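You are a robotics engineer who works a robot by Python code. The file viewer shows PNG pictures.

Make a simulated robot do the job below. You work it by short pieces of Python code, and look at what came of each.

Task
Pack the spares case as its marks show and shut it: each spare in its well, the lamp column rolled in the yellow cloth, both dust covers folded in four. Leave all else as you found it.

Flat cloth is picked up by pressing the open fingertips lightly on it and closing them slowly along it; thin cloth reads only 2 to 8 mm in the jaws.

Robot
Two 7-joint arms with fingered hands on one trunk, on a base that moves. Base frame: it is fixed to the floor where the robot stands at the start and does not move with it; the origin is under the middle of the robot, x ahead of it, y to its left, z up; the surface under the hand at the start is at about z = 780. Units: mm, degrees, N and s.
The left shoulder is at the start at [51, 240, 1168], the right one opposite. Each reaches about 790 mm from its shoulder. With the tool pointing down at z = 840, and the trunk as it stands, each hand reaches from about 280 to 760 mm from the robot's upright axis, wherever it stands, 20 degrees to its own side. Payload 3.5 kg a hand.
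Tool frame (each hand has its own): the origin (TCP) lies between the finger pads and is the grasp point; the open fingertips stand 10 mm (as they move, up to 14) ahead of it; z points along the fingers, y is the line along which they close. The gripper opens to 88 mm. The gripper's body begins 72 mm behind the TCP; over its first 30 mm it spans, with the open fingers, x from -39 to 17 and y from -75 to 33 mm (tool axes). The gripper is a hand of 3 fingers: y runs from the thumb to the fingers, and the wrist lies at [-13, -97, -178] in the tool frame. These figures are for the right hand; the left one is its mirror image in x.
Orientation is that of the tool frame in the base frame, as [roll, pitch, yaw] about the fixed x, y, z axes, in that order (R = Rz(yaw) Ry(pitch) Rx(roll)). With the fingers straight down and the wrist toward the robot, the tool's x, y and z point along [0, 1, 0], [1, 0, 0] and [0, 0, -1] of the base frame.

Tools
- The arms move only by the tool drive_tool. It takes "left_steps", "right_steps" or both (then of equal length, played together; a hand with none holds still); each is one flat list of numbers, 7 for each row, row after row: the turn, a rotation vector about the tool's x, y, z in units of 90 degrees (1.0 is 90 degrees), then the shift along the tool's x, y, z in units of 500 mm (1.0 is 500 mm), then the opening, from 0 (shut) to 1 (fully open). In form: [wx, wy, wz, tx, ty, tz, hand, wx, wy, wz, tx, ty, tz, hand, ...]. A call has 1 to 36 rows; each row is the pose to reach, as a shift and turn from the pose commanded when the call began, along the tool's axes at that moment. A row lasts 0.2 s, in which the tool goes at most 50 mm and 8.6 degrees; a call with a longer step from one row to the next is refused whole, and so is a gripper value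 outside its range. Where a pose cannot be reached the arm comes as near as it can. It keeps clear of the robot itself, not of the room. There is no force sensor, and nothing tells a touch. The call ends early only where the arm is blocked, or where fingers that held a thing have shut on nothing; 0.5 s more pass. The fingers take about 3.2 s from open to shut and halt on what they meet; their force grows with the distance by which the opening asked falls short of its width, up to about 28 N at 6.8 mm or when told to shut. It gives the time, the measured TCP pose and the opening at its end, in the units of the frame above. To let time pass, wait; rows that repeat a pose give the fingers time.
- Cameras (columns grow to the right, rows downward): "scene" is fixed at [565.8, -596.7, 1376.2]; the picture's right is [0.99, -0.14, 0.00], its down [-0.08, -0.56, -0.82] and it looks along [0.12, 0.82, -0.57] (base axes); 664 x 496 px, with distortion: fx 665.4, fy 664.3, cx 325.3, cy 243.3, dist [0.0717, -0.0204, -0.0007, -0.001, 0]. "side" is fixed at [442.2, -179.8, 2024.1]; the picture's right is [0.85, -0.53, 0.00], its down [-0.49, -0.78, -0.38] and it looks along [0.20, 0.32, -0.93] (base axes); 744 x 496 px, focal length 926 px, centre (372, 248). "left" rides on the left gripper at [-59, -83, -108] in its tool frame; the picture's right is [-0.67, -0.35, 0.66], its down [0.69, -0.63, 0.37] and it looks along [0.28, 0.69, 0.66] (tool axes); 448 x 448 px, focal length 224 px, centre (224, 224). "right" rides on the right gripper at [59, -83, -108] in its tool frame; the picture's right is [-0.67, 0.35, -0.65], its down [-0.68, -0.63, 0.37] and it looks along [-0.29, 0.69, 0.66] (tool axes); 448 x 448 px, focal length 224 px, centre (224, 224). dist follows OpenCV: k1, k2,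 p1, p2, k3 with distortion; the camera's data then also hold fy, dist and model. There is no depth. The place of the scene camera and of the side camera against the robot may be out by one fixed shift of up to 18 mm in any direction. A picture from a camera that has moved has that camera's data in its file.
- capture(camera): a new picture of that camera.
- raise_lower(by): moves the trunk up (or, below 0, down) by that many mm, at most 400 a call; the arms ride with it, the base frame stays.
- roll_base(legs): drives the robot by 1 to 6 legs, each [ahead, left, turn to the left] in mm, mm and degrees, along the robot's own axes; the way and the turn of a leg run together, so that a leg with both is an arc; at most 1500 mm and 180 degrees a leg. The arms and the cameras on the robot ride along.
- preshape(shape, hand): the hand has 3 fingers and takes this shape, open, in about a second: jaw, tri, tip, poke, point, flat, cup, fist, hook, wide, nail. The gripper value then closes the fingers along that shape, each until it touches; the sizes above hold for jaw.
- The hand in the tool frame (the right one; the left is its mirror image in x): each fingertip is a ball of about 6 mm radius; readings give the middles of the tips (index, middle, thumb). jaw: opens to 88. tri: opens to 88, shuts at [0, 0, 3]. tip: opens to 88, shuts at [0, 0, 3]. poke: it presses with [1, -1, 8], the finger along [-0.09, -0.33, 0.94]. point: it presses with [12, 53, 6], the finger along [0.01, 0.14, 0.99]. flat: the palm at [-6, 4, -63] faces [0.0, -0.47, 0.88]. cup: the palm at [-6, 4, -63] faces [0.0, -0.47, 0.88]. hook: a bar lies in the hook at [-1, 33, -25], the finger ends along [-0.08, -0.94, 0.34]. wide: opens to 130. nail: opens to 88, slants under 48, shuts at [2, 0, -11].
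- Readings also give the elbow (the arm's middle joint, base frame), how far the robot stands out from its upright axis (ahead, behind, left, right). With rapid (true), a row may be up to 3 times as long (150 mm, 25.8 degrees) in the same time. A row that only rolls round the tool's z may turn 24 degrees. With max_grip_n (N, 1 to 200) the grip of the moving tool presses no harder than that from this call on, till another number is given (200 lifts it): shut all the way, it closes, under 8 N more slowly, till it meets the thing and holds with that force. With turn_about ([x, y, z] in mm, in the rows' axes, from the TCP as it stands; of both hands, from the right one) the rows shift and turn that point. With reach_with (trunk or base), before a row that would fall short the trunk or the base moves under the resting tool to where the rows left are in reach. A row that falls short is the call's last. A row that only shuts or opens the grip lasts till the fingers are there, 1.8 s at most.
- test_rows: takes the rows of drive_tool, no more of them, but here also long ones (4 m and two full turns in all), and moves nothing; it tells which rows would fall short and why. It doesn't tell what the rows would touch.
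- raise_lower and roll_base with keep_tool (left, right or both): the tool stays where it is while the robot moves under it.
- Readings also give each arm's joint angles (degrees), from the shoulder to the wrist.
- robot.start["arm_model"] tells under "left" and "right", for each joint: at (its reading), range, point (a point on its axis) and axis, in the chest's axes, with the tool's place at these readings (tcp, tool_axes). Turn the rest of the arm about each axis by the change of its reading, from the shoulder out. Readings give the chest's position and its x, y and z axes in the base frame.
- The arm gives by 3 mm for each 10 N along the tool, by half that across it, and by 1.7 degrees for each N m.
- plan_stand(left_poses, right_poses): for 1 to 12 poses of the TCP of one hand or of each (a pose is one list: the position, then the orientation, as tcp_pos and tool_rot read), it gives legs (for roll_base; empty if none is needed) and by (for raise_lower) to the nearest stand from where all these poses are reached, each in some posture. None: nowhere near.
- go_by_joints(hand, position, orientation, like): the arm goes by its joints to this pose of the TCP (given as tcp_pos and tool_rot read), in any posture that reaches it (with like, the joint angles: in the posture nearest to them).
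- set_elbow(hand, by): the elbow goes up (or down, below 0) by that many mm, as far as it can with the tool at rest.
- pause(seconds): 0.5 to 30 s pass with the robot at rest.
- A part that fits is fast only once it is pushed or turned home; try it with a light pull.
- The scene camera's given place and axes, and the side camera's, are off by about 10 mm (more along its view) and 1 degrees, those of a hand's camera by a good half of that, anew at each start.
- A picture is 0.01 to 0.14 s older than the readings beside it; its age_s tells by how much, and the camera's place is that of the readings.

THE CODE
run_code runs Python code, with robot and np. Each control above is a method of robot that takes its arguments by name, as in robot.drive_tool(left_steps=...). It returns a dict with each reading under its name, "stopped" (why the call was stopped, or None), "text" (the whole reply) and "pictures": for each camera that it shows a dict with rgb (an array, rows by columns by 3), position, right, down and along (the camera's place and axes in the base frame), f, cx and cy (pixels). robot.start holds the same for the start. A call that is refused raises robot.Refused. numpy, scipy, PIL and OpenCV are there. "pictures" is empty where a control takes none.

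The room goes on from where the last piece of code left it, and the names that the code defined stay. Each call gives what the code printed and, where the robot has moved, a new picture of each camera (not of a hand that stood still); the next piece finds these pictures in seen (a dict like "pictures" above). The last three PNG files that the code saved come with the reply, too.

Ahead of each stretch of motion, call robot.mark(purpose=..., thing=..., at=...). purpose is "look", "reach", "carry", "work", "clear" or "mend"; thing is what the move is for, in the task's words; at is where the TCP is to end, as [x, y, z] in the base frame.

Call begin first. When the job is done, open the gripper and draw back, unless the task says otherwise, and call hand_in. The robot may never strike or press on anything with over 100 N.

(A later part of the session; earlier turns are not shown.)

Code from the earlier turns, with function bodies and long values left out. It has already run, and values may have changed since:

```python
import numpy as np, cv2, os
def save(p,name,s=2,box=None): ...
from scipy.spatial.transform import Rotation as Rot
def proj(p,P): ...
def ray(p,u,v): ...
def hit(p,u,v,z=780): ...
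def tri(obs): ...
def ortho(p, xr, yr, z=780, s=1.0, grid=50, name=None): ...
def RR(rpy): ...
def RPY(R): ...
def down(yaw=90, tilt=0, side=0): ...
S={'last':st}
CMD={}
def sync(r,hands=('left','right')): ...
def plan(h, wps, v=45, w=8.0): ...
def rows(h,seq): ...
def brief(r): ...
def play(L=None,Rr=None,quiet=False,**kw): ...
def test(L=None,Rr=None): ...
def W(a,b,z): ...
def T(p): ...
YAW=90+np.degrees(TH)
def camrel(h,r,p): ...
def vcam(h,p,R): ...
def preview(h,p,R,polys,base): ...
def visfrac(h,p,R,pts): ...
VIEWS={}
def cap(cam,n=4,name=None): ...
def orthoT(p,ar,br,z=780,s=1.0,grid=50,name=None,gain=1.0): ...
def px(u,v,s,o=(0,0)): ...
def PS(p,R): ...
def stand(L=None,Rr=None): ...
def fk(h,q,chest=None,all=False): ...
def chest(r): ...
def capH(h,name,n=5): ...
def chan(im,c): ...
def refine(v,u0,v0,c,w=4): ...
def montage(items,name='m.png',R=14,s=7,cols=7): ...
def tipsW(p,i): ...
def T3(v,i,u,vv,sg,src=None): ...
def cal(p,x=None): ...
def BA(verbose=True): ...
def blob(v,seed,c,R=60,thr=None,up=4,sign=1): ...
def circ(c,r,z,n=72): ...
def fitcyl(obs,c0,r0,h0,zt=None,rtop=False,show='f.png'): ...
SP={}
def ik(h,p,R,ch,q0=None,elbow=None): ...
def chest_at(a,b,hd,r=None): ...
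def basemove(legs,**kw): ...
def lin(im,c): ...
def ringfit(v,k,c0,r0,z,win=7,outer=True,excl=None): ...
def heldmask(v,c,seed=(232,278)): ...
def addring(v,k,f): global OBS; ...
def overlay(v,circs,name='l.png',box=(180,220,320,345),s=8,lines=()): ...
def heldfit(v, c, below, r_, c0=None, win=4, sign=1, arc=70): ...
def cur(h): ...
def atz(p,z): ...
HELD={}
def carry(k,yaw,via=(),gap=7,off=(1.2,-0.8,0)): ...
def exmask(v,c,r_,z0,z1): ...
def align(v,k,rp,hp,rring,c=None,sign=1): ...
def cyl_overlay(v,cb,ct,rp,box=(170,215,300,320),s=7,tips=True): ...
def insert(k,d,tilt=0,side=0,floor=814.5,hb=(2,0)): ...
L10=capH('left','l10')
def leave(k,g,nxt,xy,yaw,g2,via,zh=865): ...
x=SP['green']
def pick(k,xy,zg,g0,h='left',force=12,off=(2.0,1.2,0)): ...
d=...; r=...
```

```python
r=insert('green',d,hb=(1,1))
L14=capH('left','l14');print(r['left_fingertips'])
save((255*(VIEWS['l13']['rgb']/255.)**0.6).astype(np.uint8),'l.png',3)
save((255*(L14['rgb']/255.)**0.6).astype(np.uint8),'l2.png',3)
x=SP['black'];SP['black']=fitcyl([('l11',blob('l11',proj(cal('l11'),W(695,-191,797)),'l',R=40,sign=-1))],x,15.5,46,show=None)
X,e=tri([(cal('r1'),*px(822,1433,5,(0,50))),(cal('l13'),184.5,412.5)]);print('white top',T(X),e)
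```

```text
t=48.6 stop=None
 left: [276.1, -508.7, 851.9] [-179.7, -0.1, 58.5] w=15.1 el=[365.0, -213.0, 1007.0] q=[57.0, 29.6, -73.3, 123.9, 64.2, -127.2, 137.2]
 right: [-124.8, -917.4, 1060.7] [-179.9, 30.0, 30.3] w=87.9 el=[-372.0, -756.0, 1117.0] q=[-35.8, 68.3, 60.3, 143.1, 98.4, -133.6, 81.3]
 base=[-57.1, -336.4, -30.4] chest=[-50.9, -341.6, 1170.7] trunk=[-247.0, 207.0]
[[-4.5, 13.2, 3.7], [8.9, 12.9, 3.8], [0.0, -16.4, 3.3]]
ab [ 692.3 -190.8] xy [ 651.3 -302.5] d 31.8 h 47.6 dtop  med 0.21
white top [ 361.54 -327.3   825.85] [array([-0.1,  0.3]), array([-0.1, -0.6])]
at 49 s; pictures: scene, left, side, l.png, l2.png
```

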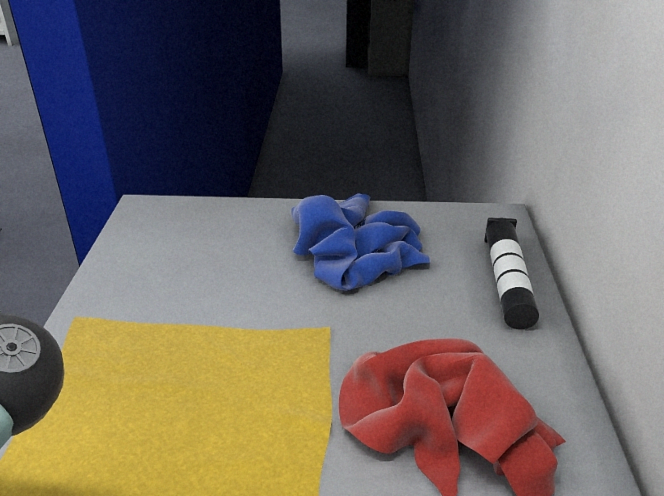

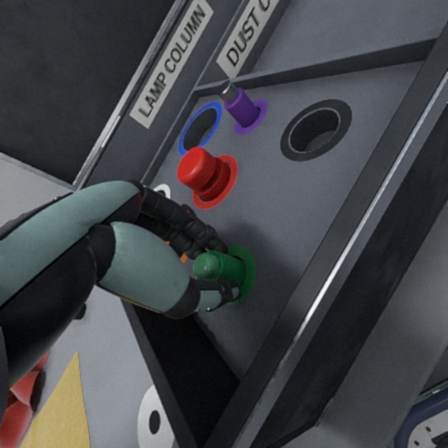

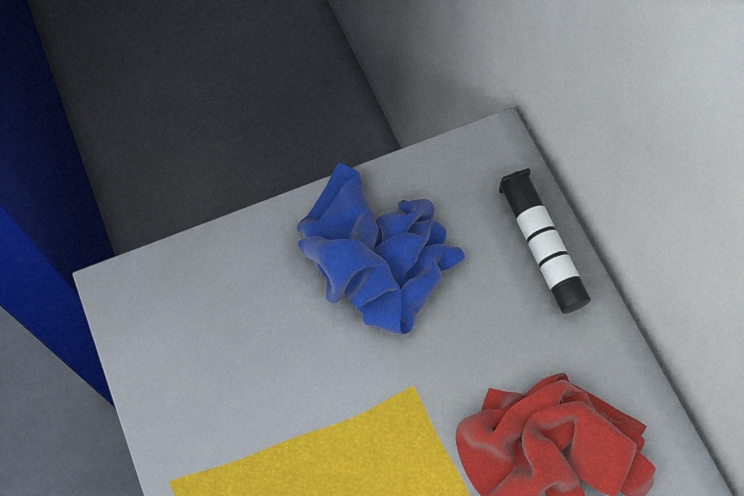

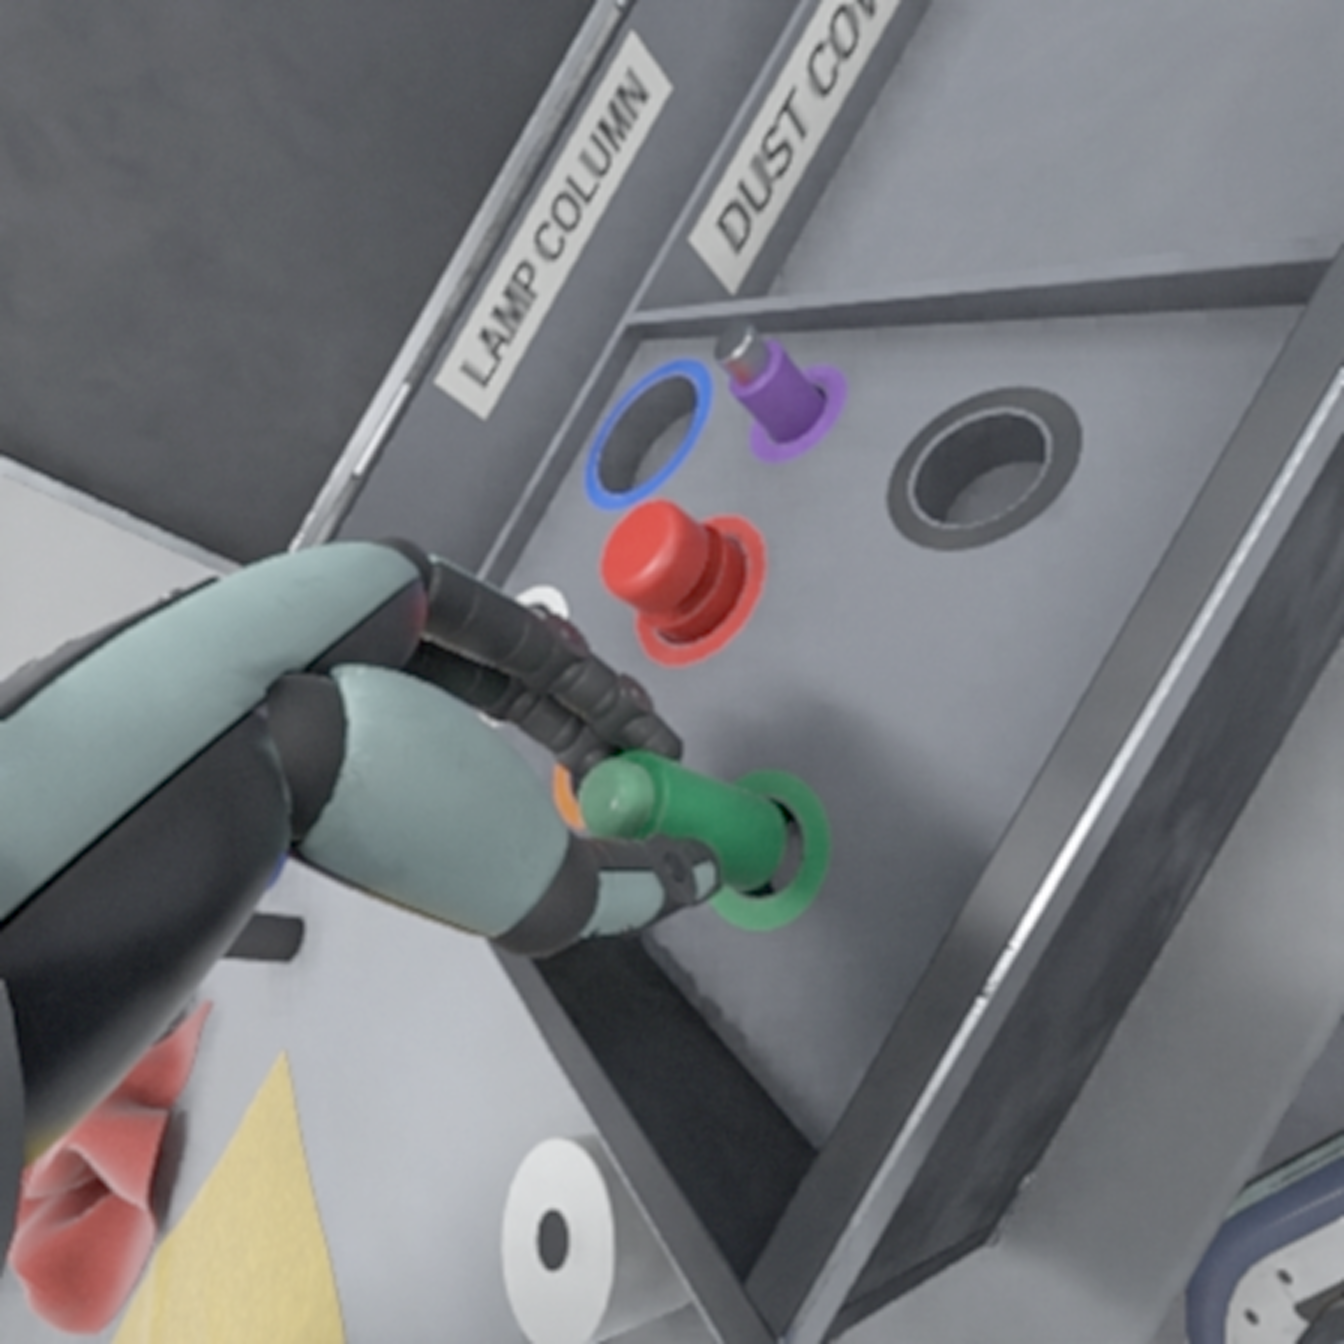

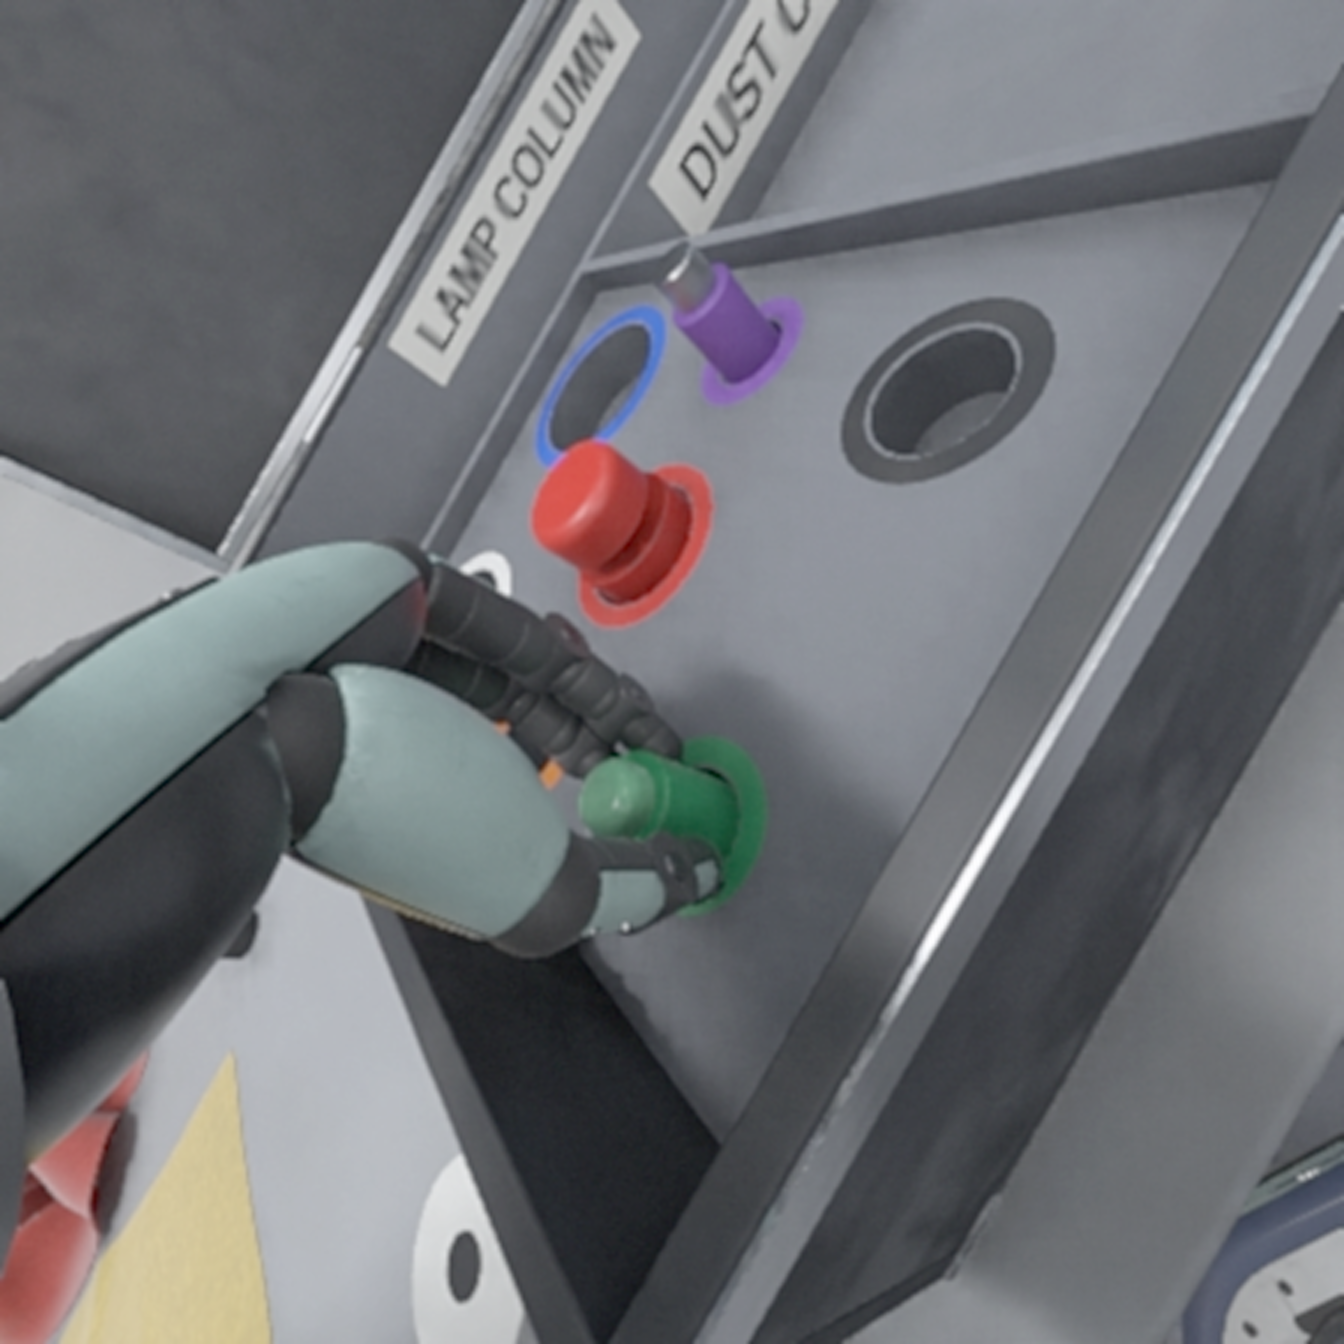

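```python
print('base corner',[T(hit(cal('l13'),*px(u,v,3),z)).round() for z in(100,250) for u,v in((1187,1300),(1230,1215),(1340,1150))])
r=leave('green',0.42,'white',W(361.5,-327.3,0),-28,0.76,[W(358,-440,918),W(361,-360,915)],zh=872)
capH('left','l15')
SP['white']=fitcyl([('l15',blob('l15',proj(cal('l15'),W(361.5+12,-327.3-5,826)),'l',R=60))],W(361.5,-327.3,0),23,47)
save(VIEWS['l15'],'l.png',3)
```

```text
base corner [array([ 248., -219.,  100.]), array([ 251., -302.,  100.]), array([ 215., -404.,  100.]), array([ 249., -264.,  250.]), array([ 251., -333.,  250.]), array([ 221., -418.,  250.])]
OFF left [ -6.4 -38.1  42.5] 0.6
t=53.2 stop=None
 left: [296.1, -420.6, 914.5] [-179.7, 0.0, 53.0] w=69.4 el=[247.0, -141.0, 899.0] q=[23.1, 21.0, -34.5, 143.7, 67.5, -151.1, 104.7]
 right: [-124.5, -918.0, 1060.3] [-179.9, 30.0, 30.3] w=87.9 el=[-371.0, -757.0, 1118.0] q=[-35.7, 68.4, 59.9, 143.0, 98.2, -133.5, 81.2]
 base=[-57.1, -336.3, -30.4] chest=[-51.1, -341.5, 1171.2] trunk=[-247.0, 207.0]
ab [ 386.6 -313.4] xy [ 329.6 -372.9] d 59.2 h 0.5 dtop  med 0.08
at 53 s; pictures: scene, left, side, f.png, l.png
```

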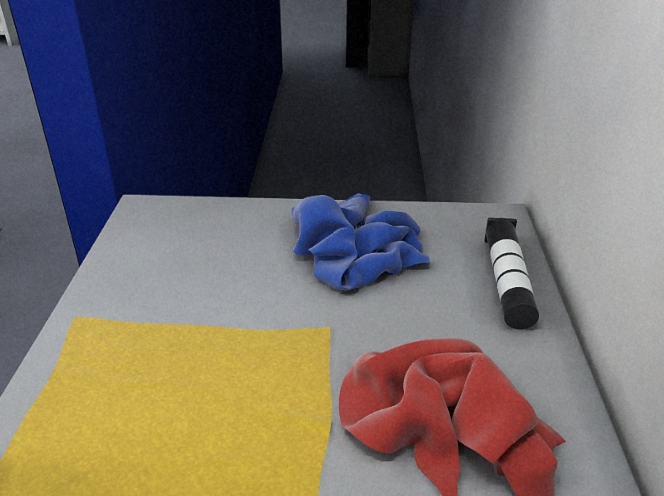

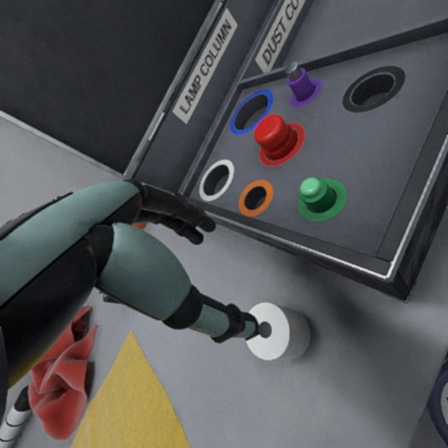

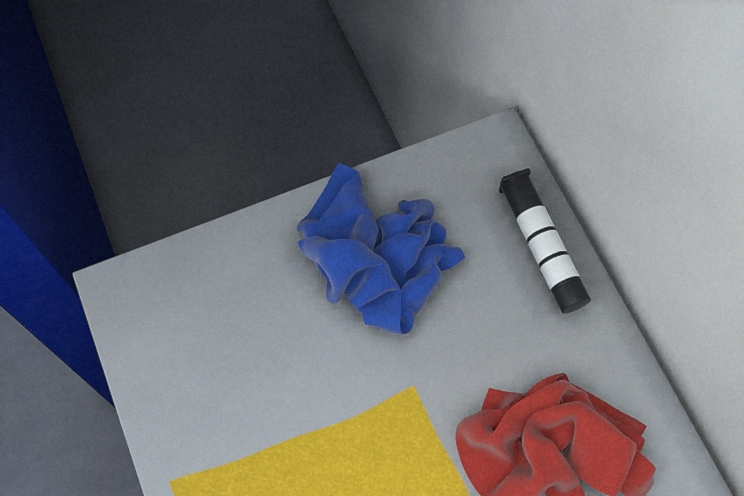

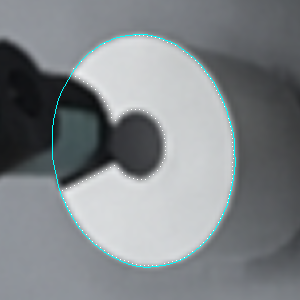

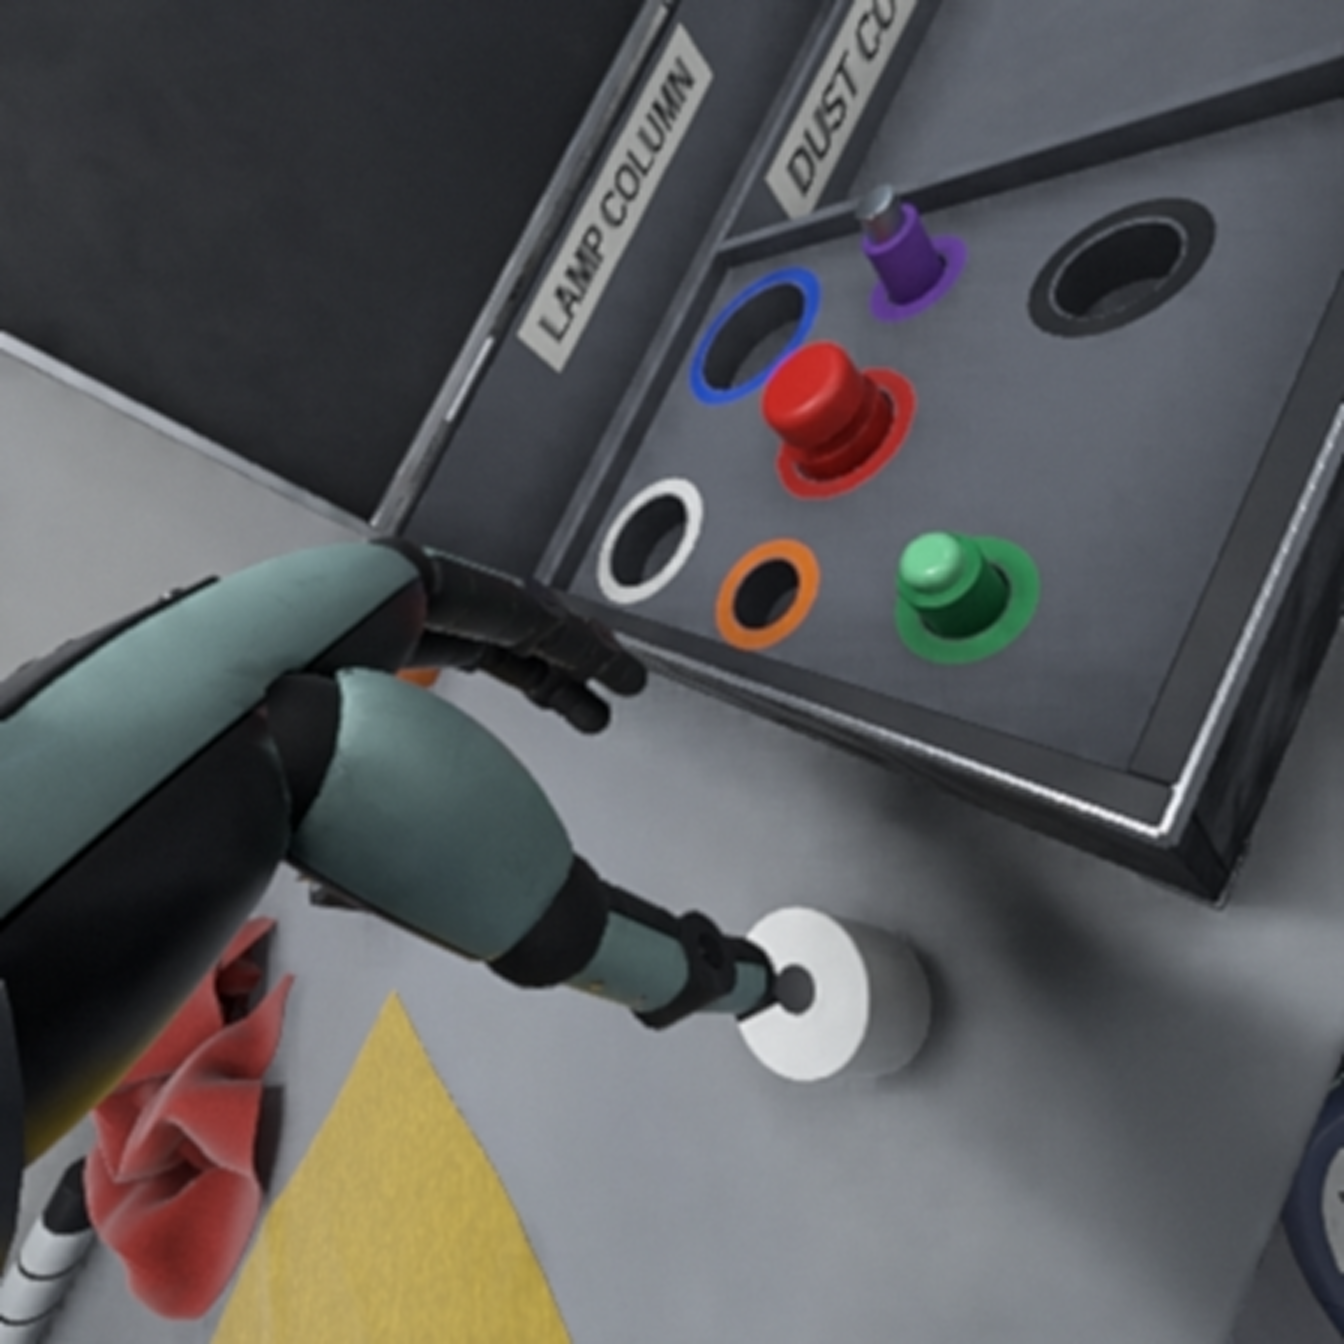

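```python
print(S['last']['text'][:600])
sync(S['last'],['left']);CMD['left'][2]=0.76
_play=play
def play(L=None,Rr=None,check=True,**kw):
    if check:
        n=max(len(s) for s in(L,Rr) if s)
        f=lambda s:None if not s else (s+[s[-1]]*(n-len(s)))
        idx=list(range(n)) if n<=36 else sorted(set(np.linspace(0,n-1,36).round().astype(int)))
        t=robot.test_rows(**{h+'_steps':rows(h,[f(s)[i] for i in idx]) for h,s in(('left',L),('right',Rr)) if s})['text']
        if 'every row is in reach' not in t: raise RuntimeError(t)
    r=_play(L=L,Rr=Rr,**kw)
    if 'short' in r['text']:
        print('SHORT:',[l for l in r['text'].split('\n') if 'short' in l]);sync(r,[h for h,s in(('left',L),('right',Rr)) if s])
    return r
X,e=tri([(cal('r1'),*px(822,1433,5,(0,50))),(cal('l13'),184.5,412.5),(cal('l15'),*px(794,989,3)),(cal('l14'),*px(463,1266,3))]);print('white top',T(X),e);XW=X
print('dia',59.2*(cal('l15')['position'][2]-X[2])/(cal('l15')['position'][2]-779.3))
for yaw in(-15,-5,5,15):
    s=plan('left',[(atz(XW,875)+W(0,-8,0),down(YAW+yaw),0.76),(atz(XW,850),None,None),(atz(XW,820),None,None),(atz(XW,880),None,None),(W(420,-360,945),None,None),(W(518,-458,930),down(YAW-15),None)])
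    print(yaw,robot.test_rows(left_steps=rows('left',s))['text'][:300])
```

```text
t: 53.2
left_tcp_pos: [296.1, -420.6, 914.5]
left_tool_rot: [-179.7, 0.0, 53.0]
left_grip_width: 69.4
left_shape: jaw
left_fingertips: [[-4.5, 39.9, 3.4], [9.8, 39.1, 4.0], [0.0, -40.5, 3.1]]
left_joint angles: [23.1, 21.0, -34.5, 143.7, 67.5, -151.1, 104.7]
left_elbow: [247.0, -141.0, 899.0]
left hand out of reach, approached as far as the arm can: row 3 (row 3: joint 4 at its end (1 is at the shoulder); short by 6.0 mm and 1.0 degrees)
right_tcp_pos: [-124.5, -918.0, 1060.3]
right_tool_rot: [-179.9, 30.0, 30.3]
right_grip_width: 87.9
right_shape: jaw
right_fingertips: [[4.0, 48.3, 2.8], [-9.
white top [ 361.45 -327.05  826.14] [array([-0.1,  0.4]), array([-0.5, -0.2]), array([0.2, 0. ]), array([ 0.2, -0.8])]
dia 47.74532927611111
-15 left hand would fall short: row 8 (row 8: the arm would meet the robot's body; short by 17.0 mm and 0.0 degrees; another posture of the arm reaches the last pose; with reach_with the robot looks for a place from which the rows are in reach)
left fingertips at the last pose, as now bent (base frame):
-5 every row is in reach
left fingertips at the last pose, as now bent (base frame): [[470.0, -558.0, 929.0], [476.0, -544.0, 928.0], [398.0, -520.0, 928.0]]
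5 left hand would fall short: row 12 (row 12: the arm would meet the robot's body; short by 27.0 mm and 0.0 degrees; another posture of the arm reaches the last pose; with reach_with the robot looks for a place from which the rows are in reach)
left fingertips at the last pose, as now bent (base frame
15 left hand would fall short: row 12, 13, 14, 15 (row 12: the arm would meet the robot's body; short by 23.0 mm and 0.0 degrees; another posture of the arm reaches the last pose; with reach_with the robot looks for a place from which the rows are in reach)
left fingertips at the last pose, as now bent
at 53 s; pictures: scene, side
```

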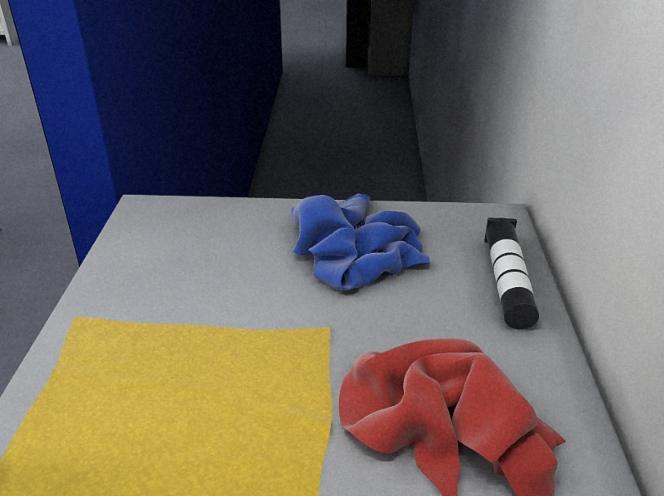

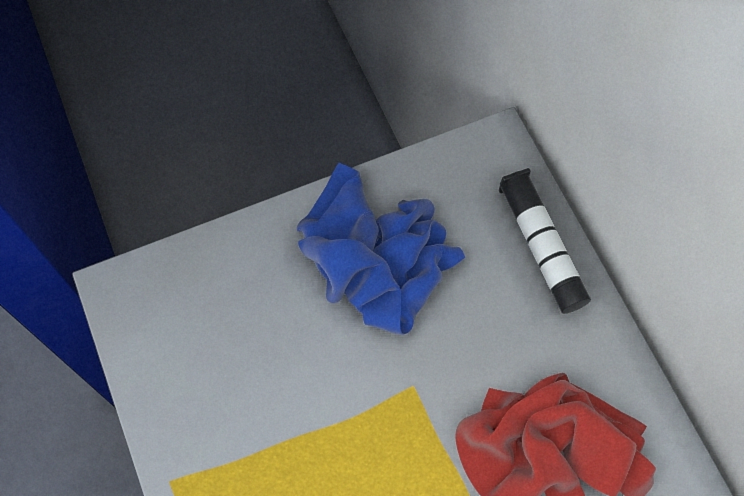

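```python
Rg=down(YAW-5);p=atz(XW,821)-Rg@[1.8,0,0]
robot.mark(purpose='reach',thing='white spare',at=list(p))
r=play(L=plan('left',[(atz(p,875)+W(0,-8,0),Rg,0.76),(atz(p,848),None,None,25),(p,None,None,15),(None,None,0)]),max_grip_n=12)
HELD['white']=r['left_tcp_pos'][2]-S['zt'];print(r['left_fingertips'],HELD)
capH('left','l16');save(VIEWS['l16'],'l.png',3)
```

```text
t=56.7 stop=None
 left: [302.3, -383.4, 821.7] [179.8, -0.2, 75.6] w=40.3 el=[226.0, -77.0, 900.0] q=[14.3, 29.6, -46.5, 136.0, 39.2, -133.5, 117.1]
 right: [-125.0, -917.4, 1060.6] [-179.9, 30.0, 30.3] w=87.9 el=[-372.0, -757.0, 1117.0] q=[-35.7, 68.4, 60.0, 143.0, 98.2, -133.5, 81.2]
 base=[-57.1, -336.4, -30.4] chest=[-51.5, -341.0, 1171.0] trunk=[-247.0, 207.0]
[[-4.6, 22.2, 4.2], [10.4, 22.4, 3.3], [0.1, -31.4, 3.7]] {'purple': np.float64(39.91273678233722), 'green': np.float64(37.51273678233713), 'white': np.float64(42.91273678233722)}
at 57 s; pictures: scene, left, side, l.png
```

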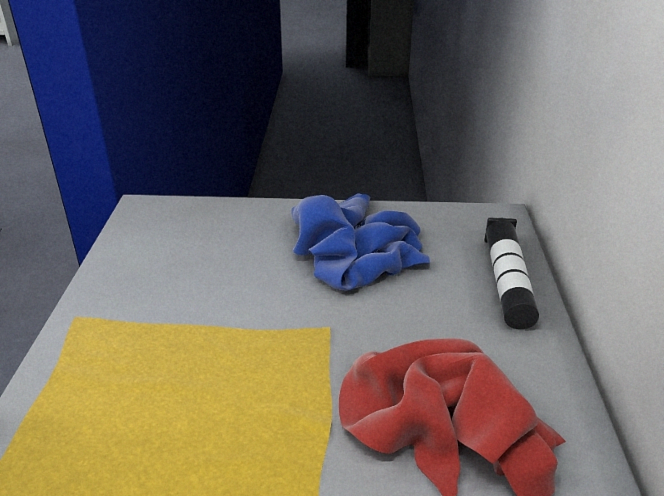

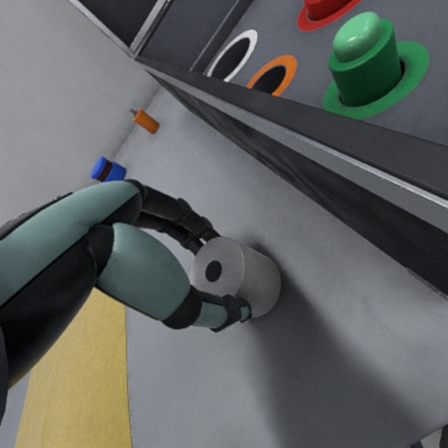

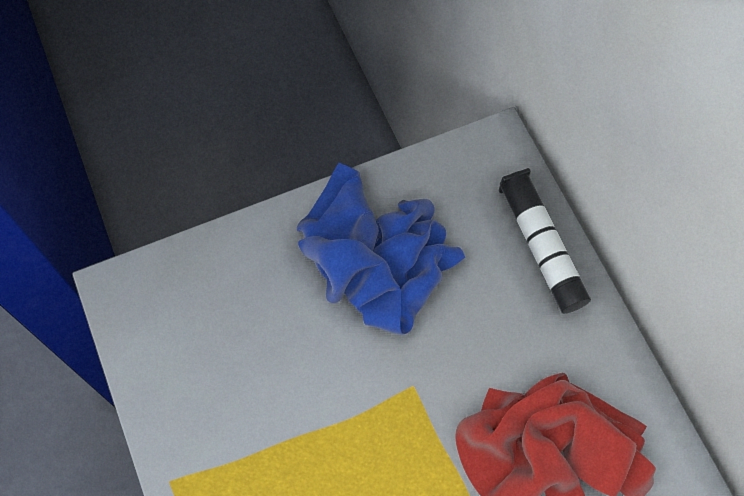

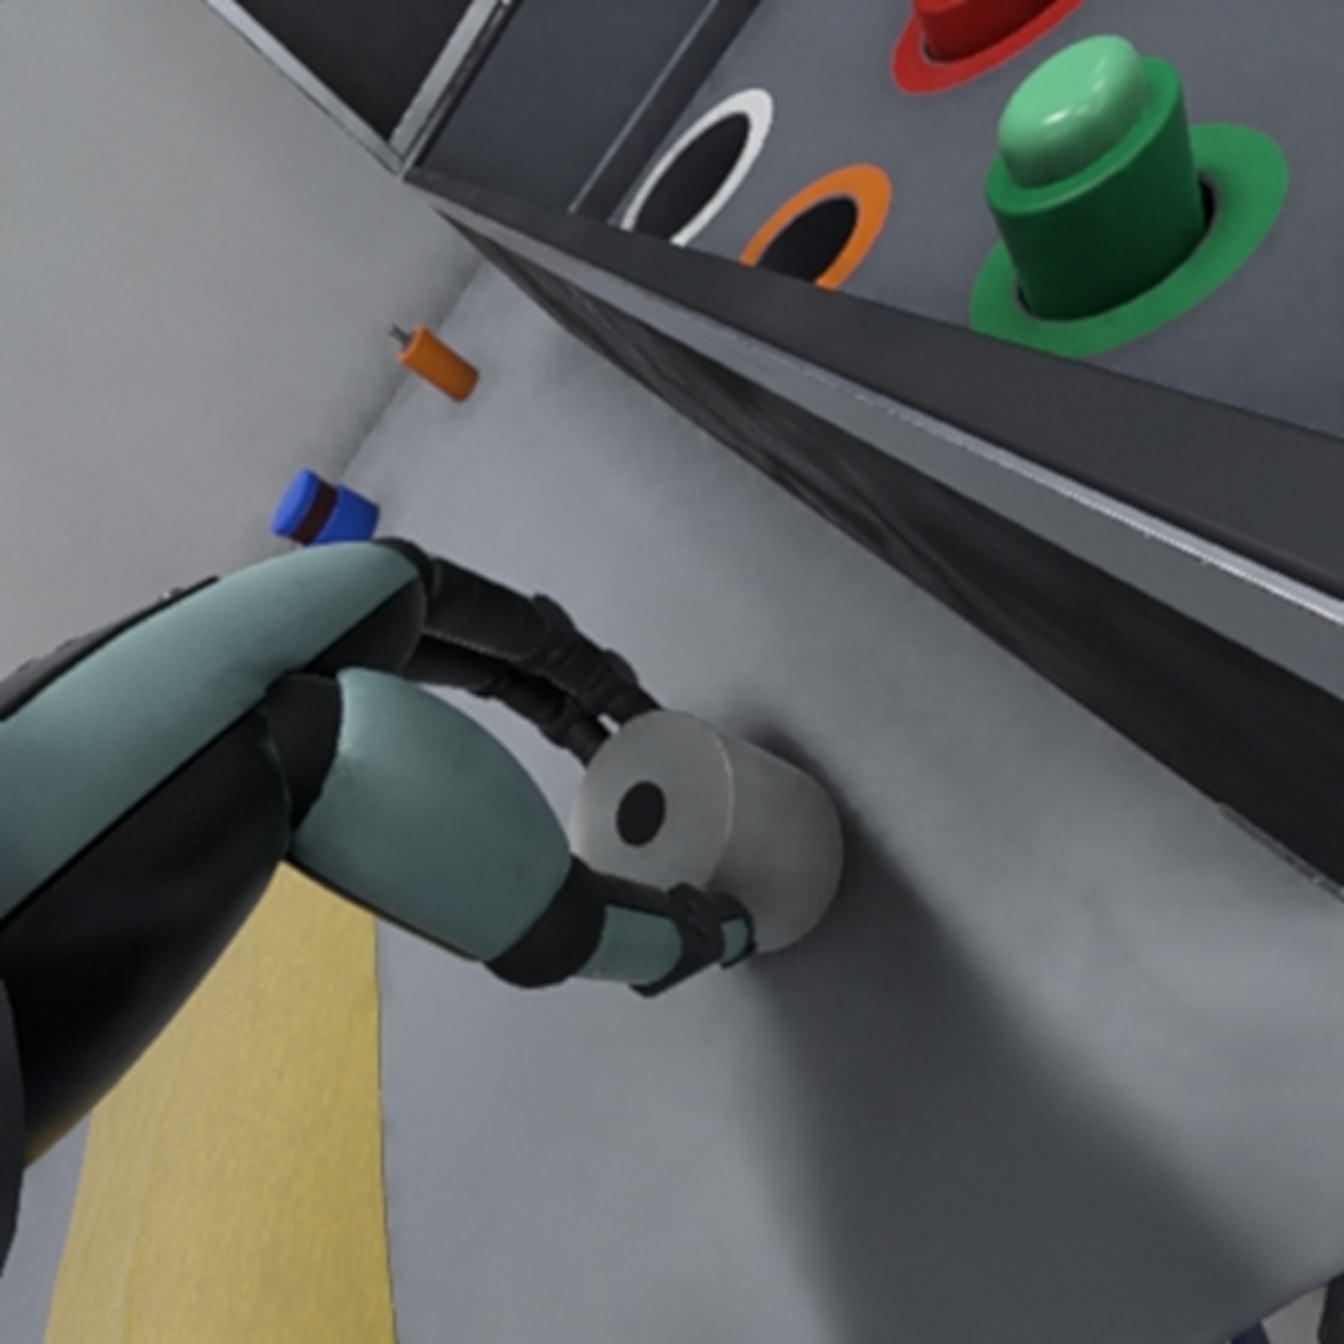

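```python
zc=887+HELD['white']+22
r=carry('white',-18,via=[(W(440,-335,905),down(YAW-10),0),(W(495,-365,zc),down(YAW-15),0),(W(515,-440,zc),None,0)],off=(2,-1.5,0))
capH('left','l17');print(r['left_fingertips']);d=align('l17','white',23.6,47,33.2)
```

```text
t=59.5 stop=None
 left: [435.9, -538.9, 889.2] [179.7, -0.3, 62.7] w=39.5 el=[323.0, -217.0, 959.0] q=[45.2, 19.9, -35.1, 102.6, 50.1, -117.0, 90.3]
 right: [-124.9, -917.5, 1060.7] [-179.9, 30.0, 30.3] w=87.9 el=[-372.0, -756.0, 1117.0] q=[-35.8, 68.2, 60.2, 143.1, 98.3, -133.6, 81.2]
 base=[-57.1, -336.4, -30.4] chest=[-50.8, -341.8, 1171.1] trunk=[-247.0, 207.0]
[[-4.6, 22.2, 4.2], [9.0, 23.4, 2.5], [0.1, -31.4, 3.7]]
held: tool [ 1.9 -1.7 42.9] ab [ 518.1 -457.1  846.3] n 60
well [ 516.83 -456.92  838.5 ] (np.float64(32.938700434041685), np.float64(0.4666666666666667)) BA [ 517.87 -457.84  838.48] delta ab [-1.3   0.19]
at 60 s; pictures: scene, left, side, l.png
```

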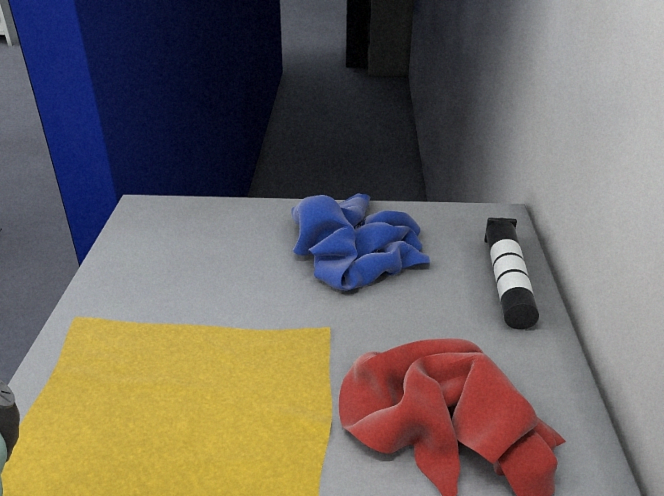

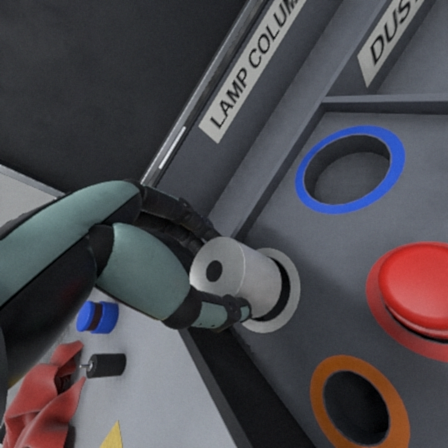

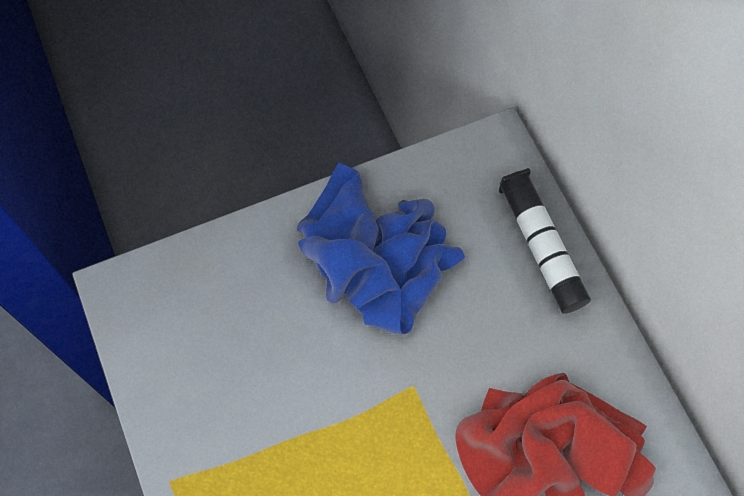

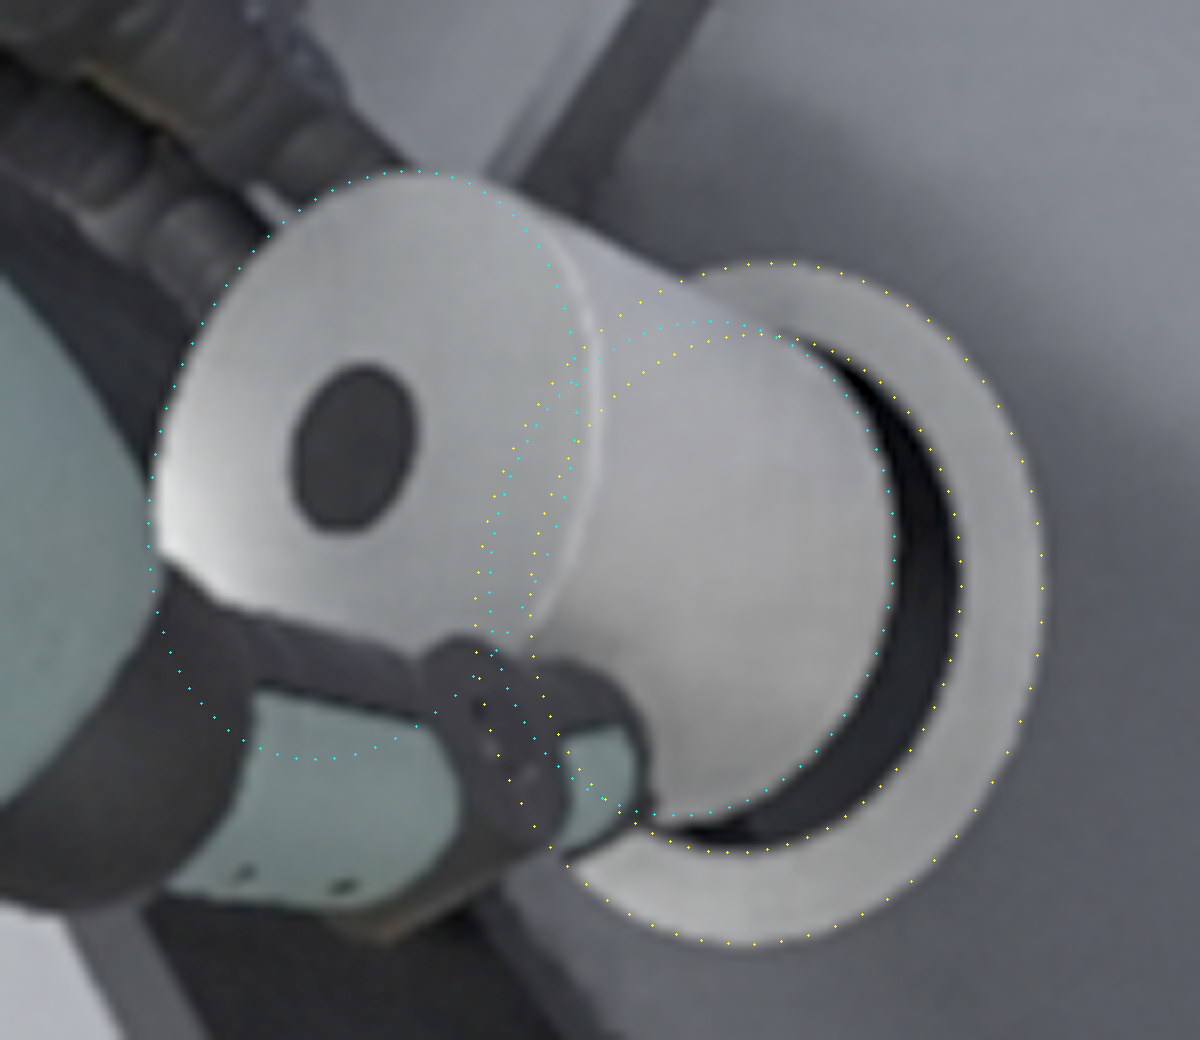

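```python
r=insert('white',W(-1.1,-0.1,0),hb=(2,-1.7))
L18=capH('left','l18');print(r['left_fingertips']);save(L18,'l.png',6,(170,215,320,345))
```

```text
t=60.9 stop=None
 left: [434.8, -539.2, 857.2] [179.7, -0.3, 62.7] w=39.5 el=[321.0, -208.0, 954.0] q=[43.8, 21.2, -38.8, 100.2, 45.9, -109.8, 89.4]
 right: [-124.9, -917.5, 1060.7] [-179.9, 30.0, 30.3] w=87.9 el=[-372.0, -756.0, 1117.0] q=[-35.8, 68.3, 60.3, 143.1, 98.4, -133.6, 81.2]
 base=[-57.1, -336.4, -30.4] chest=[-50.7, -341.8, 1170.7] trunk=[-247.0, 207.0]
[[-4.6, 22.2, 4.2], [9.0, 23.4, 2.5], [0.1, -31.4, 3.7]]
at 61 s; pictures: scene, left, side, l.png
```

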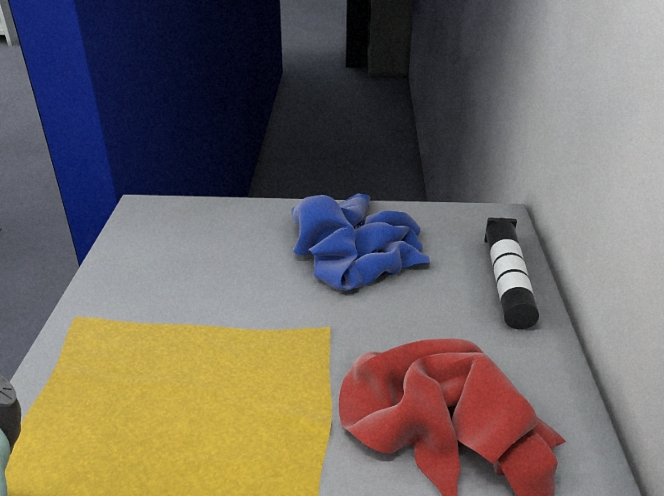

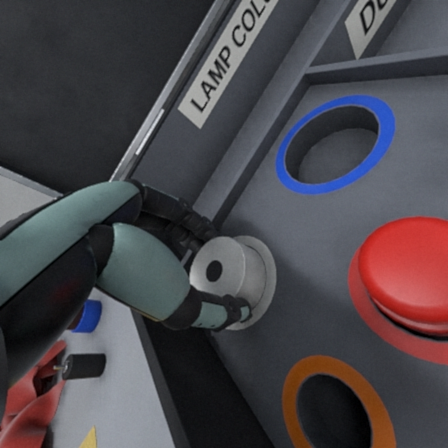

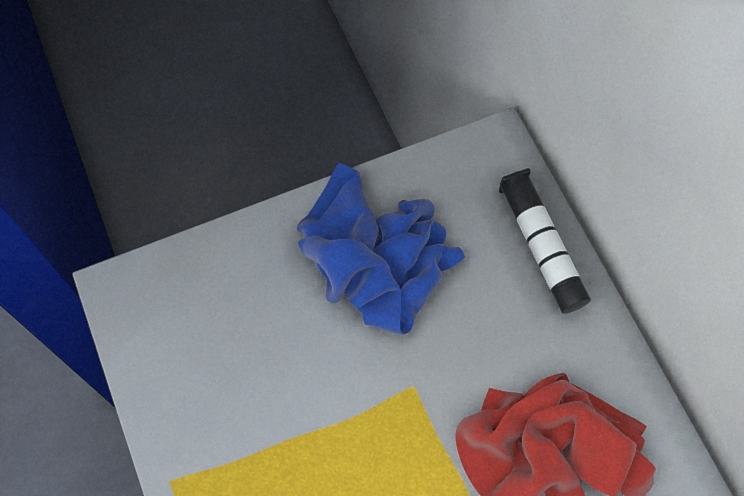

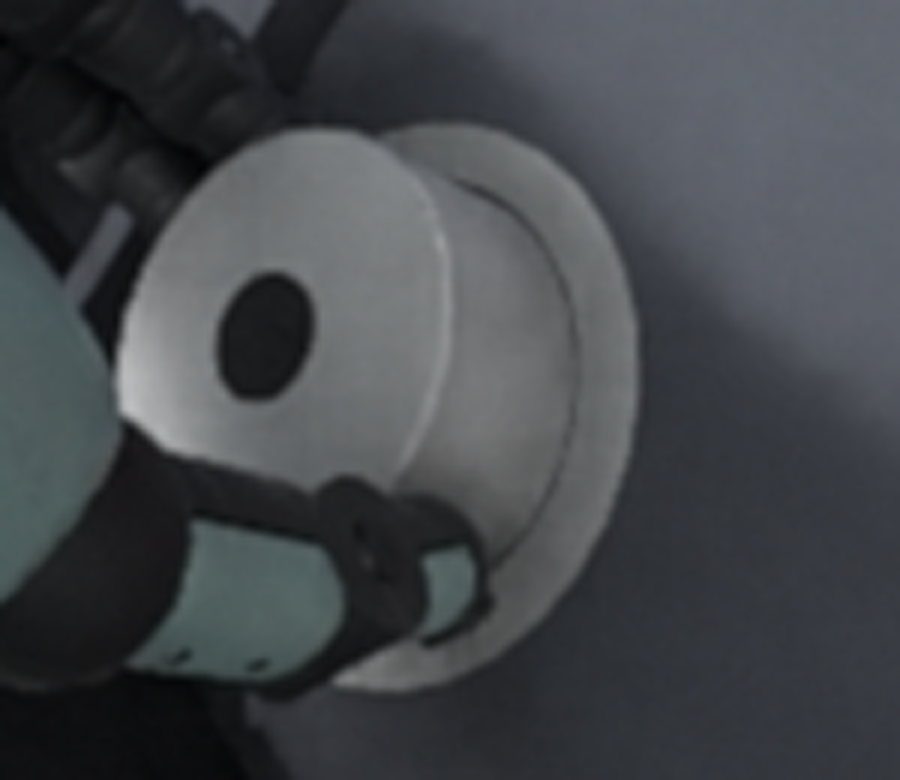

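```python
r=leave('white',0.64,'black',W(692,-191,0),-8,0.58,[W(535,-440,922),W(610,-330,915)],zh=870)
capH('left','l19');x=SP['black']
SP['black']=fitcyl([('l19',blob('l19',proj(cal('l19'),W(692-10,-191-8,797)),'l',R=45,sign=-1))],x,15.7,47)
save(VIEWS['l19'],'l.png',3)
```

```text
t=65.8 stop=None
 left: [651.0, -301.9, 871.9] [179.9, 0.2, 72.4] w=52.4 el=[350.0, -69.0, 1004.0] q=[35.7, 47.2, -14.0, 84.4, 58.0, -83.5, 54.0]
 right: [-124.5, -916.9, 1061.1] [-180.0, 30.0, 30.2] w=87.9 el=[-372.0, -756.0, 1117.0] q=[-35.8, 68.2, 60.2, 143.1, 98.3, -133.6, 81.1]
 base=[-57.1, -336.4, -30.4] chest=[-50.3, -340.8, 1171.0] trunk=[-247.0, 207.0]
ab [ 678.7 -196.1] xy [ 637.  -305.4] d 61.9 h 56.9 dtop  med 4.82
at 66 s; pictures: scene, left, side, f.png, l.png
```

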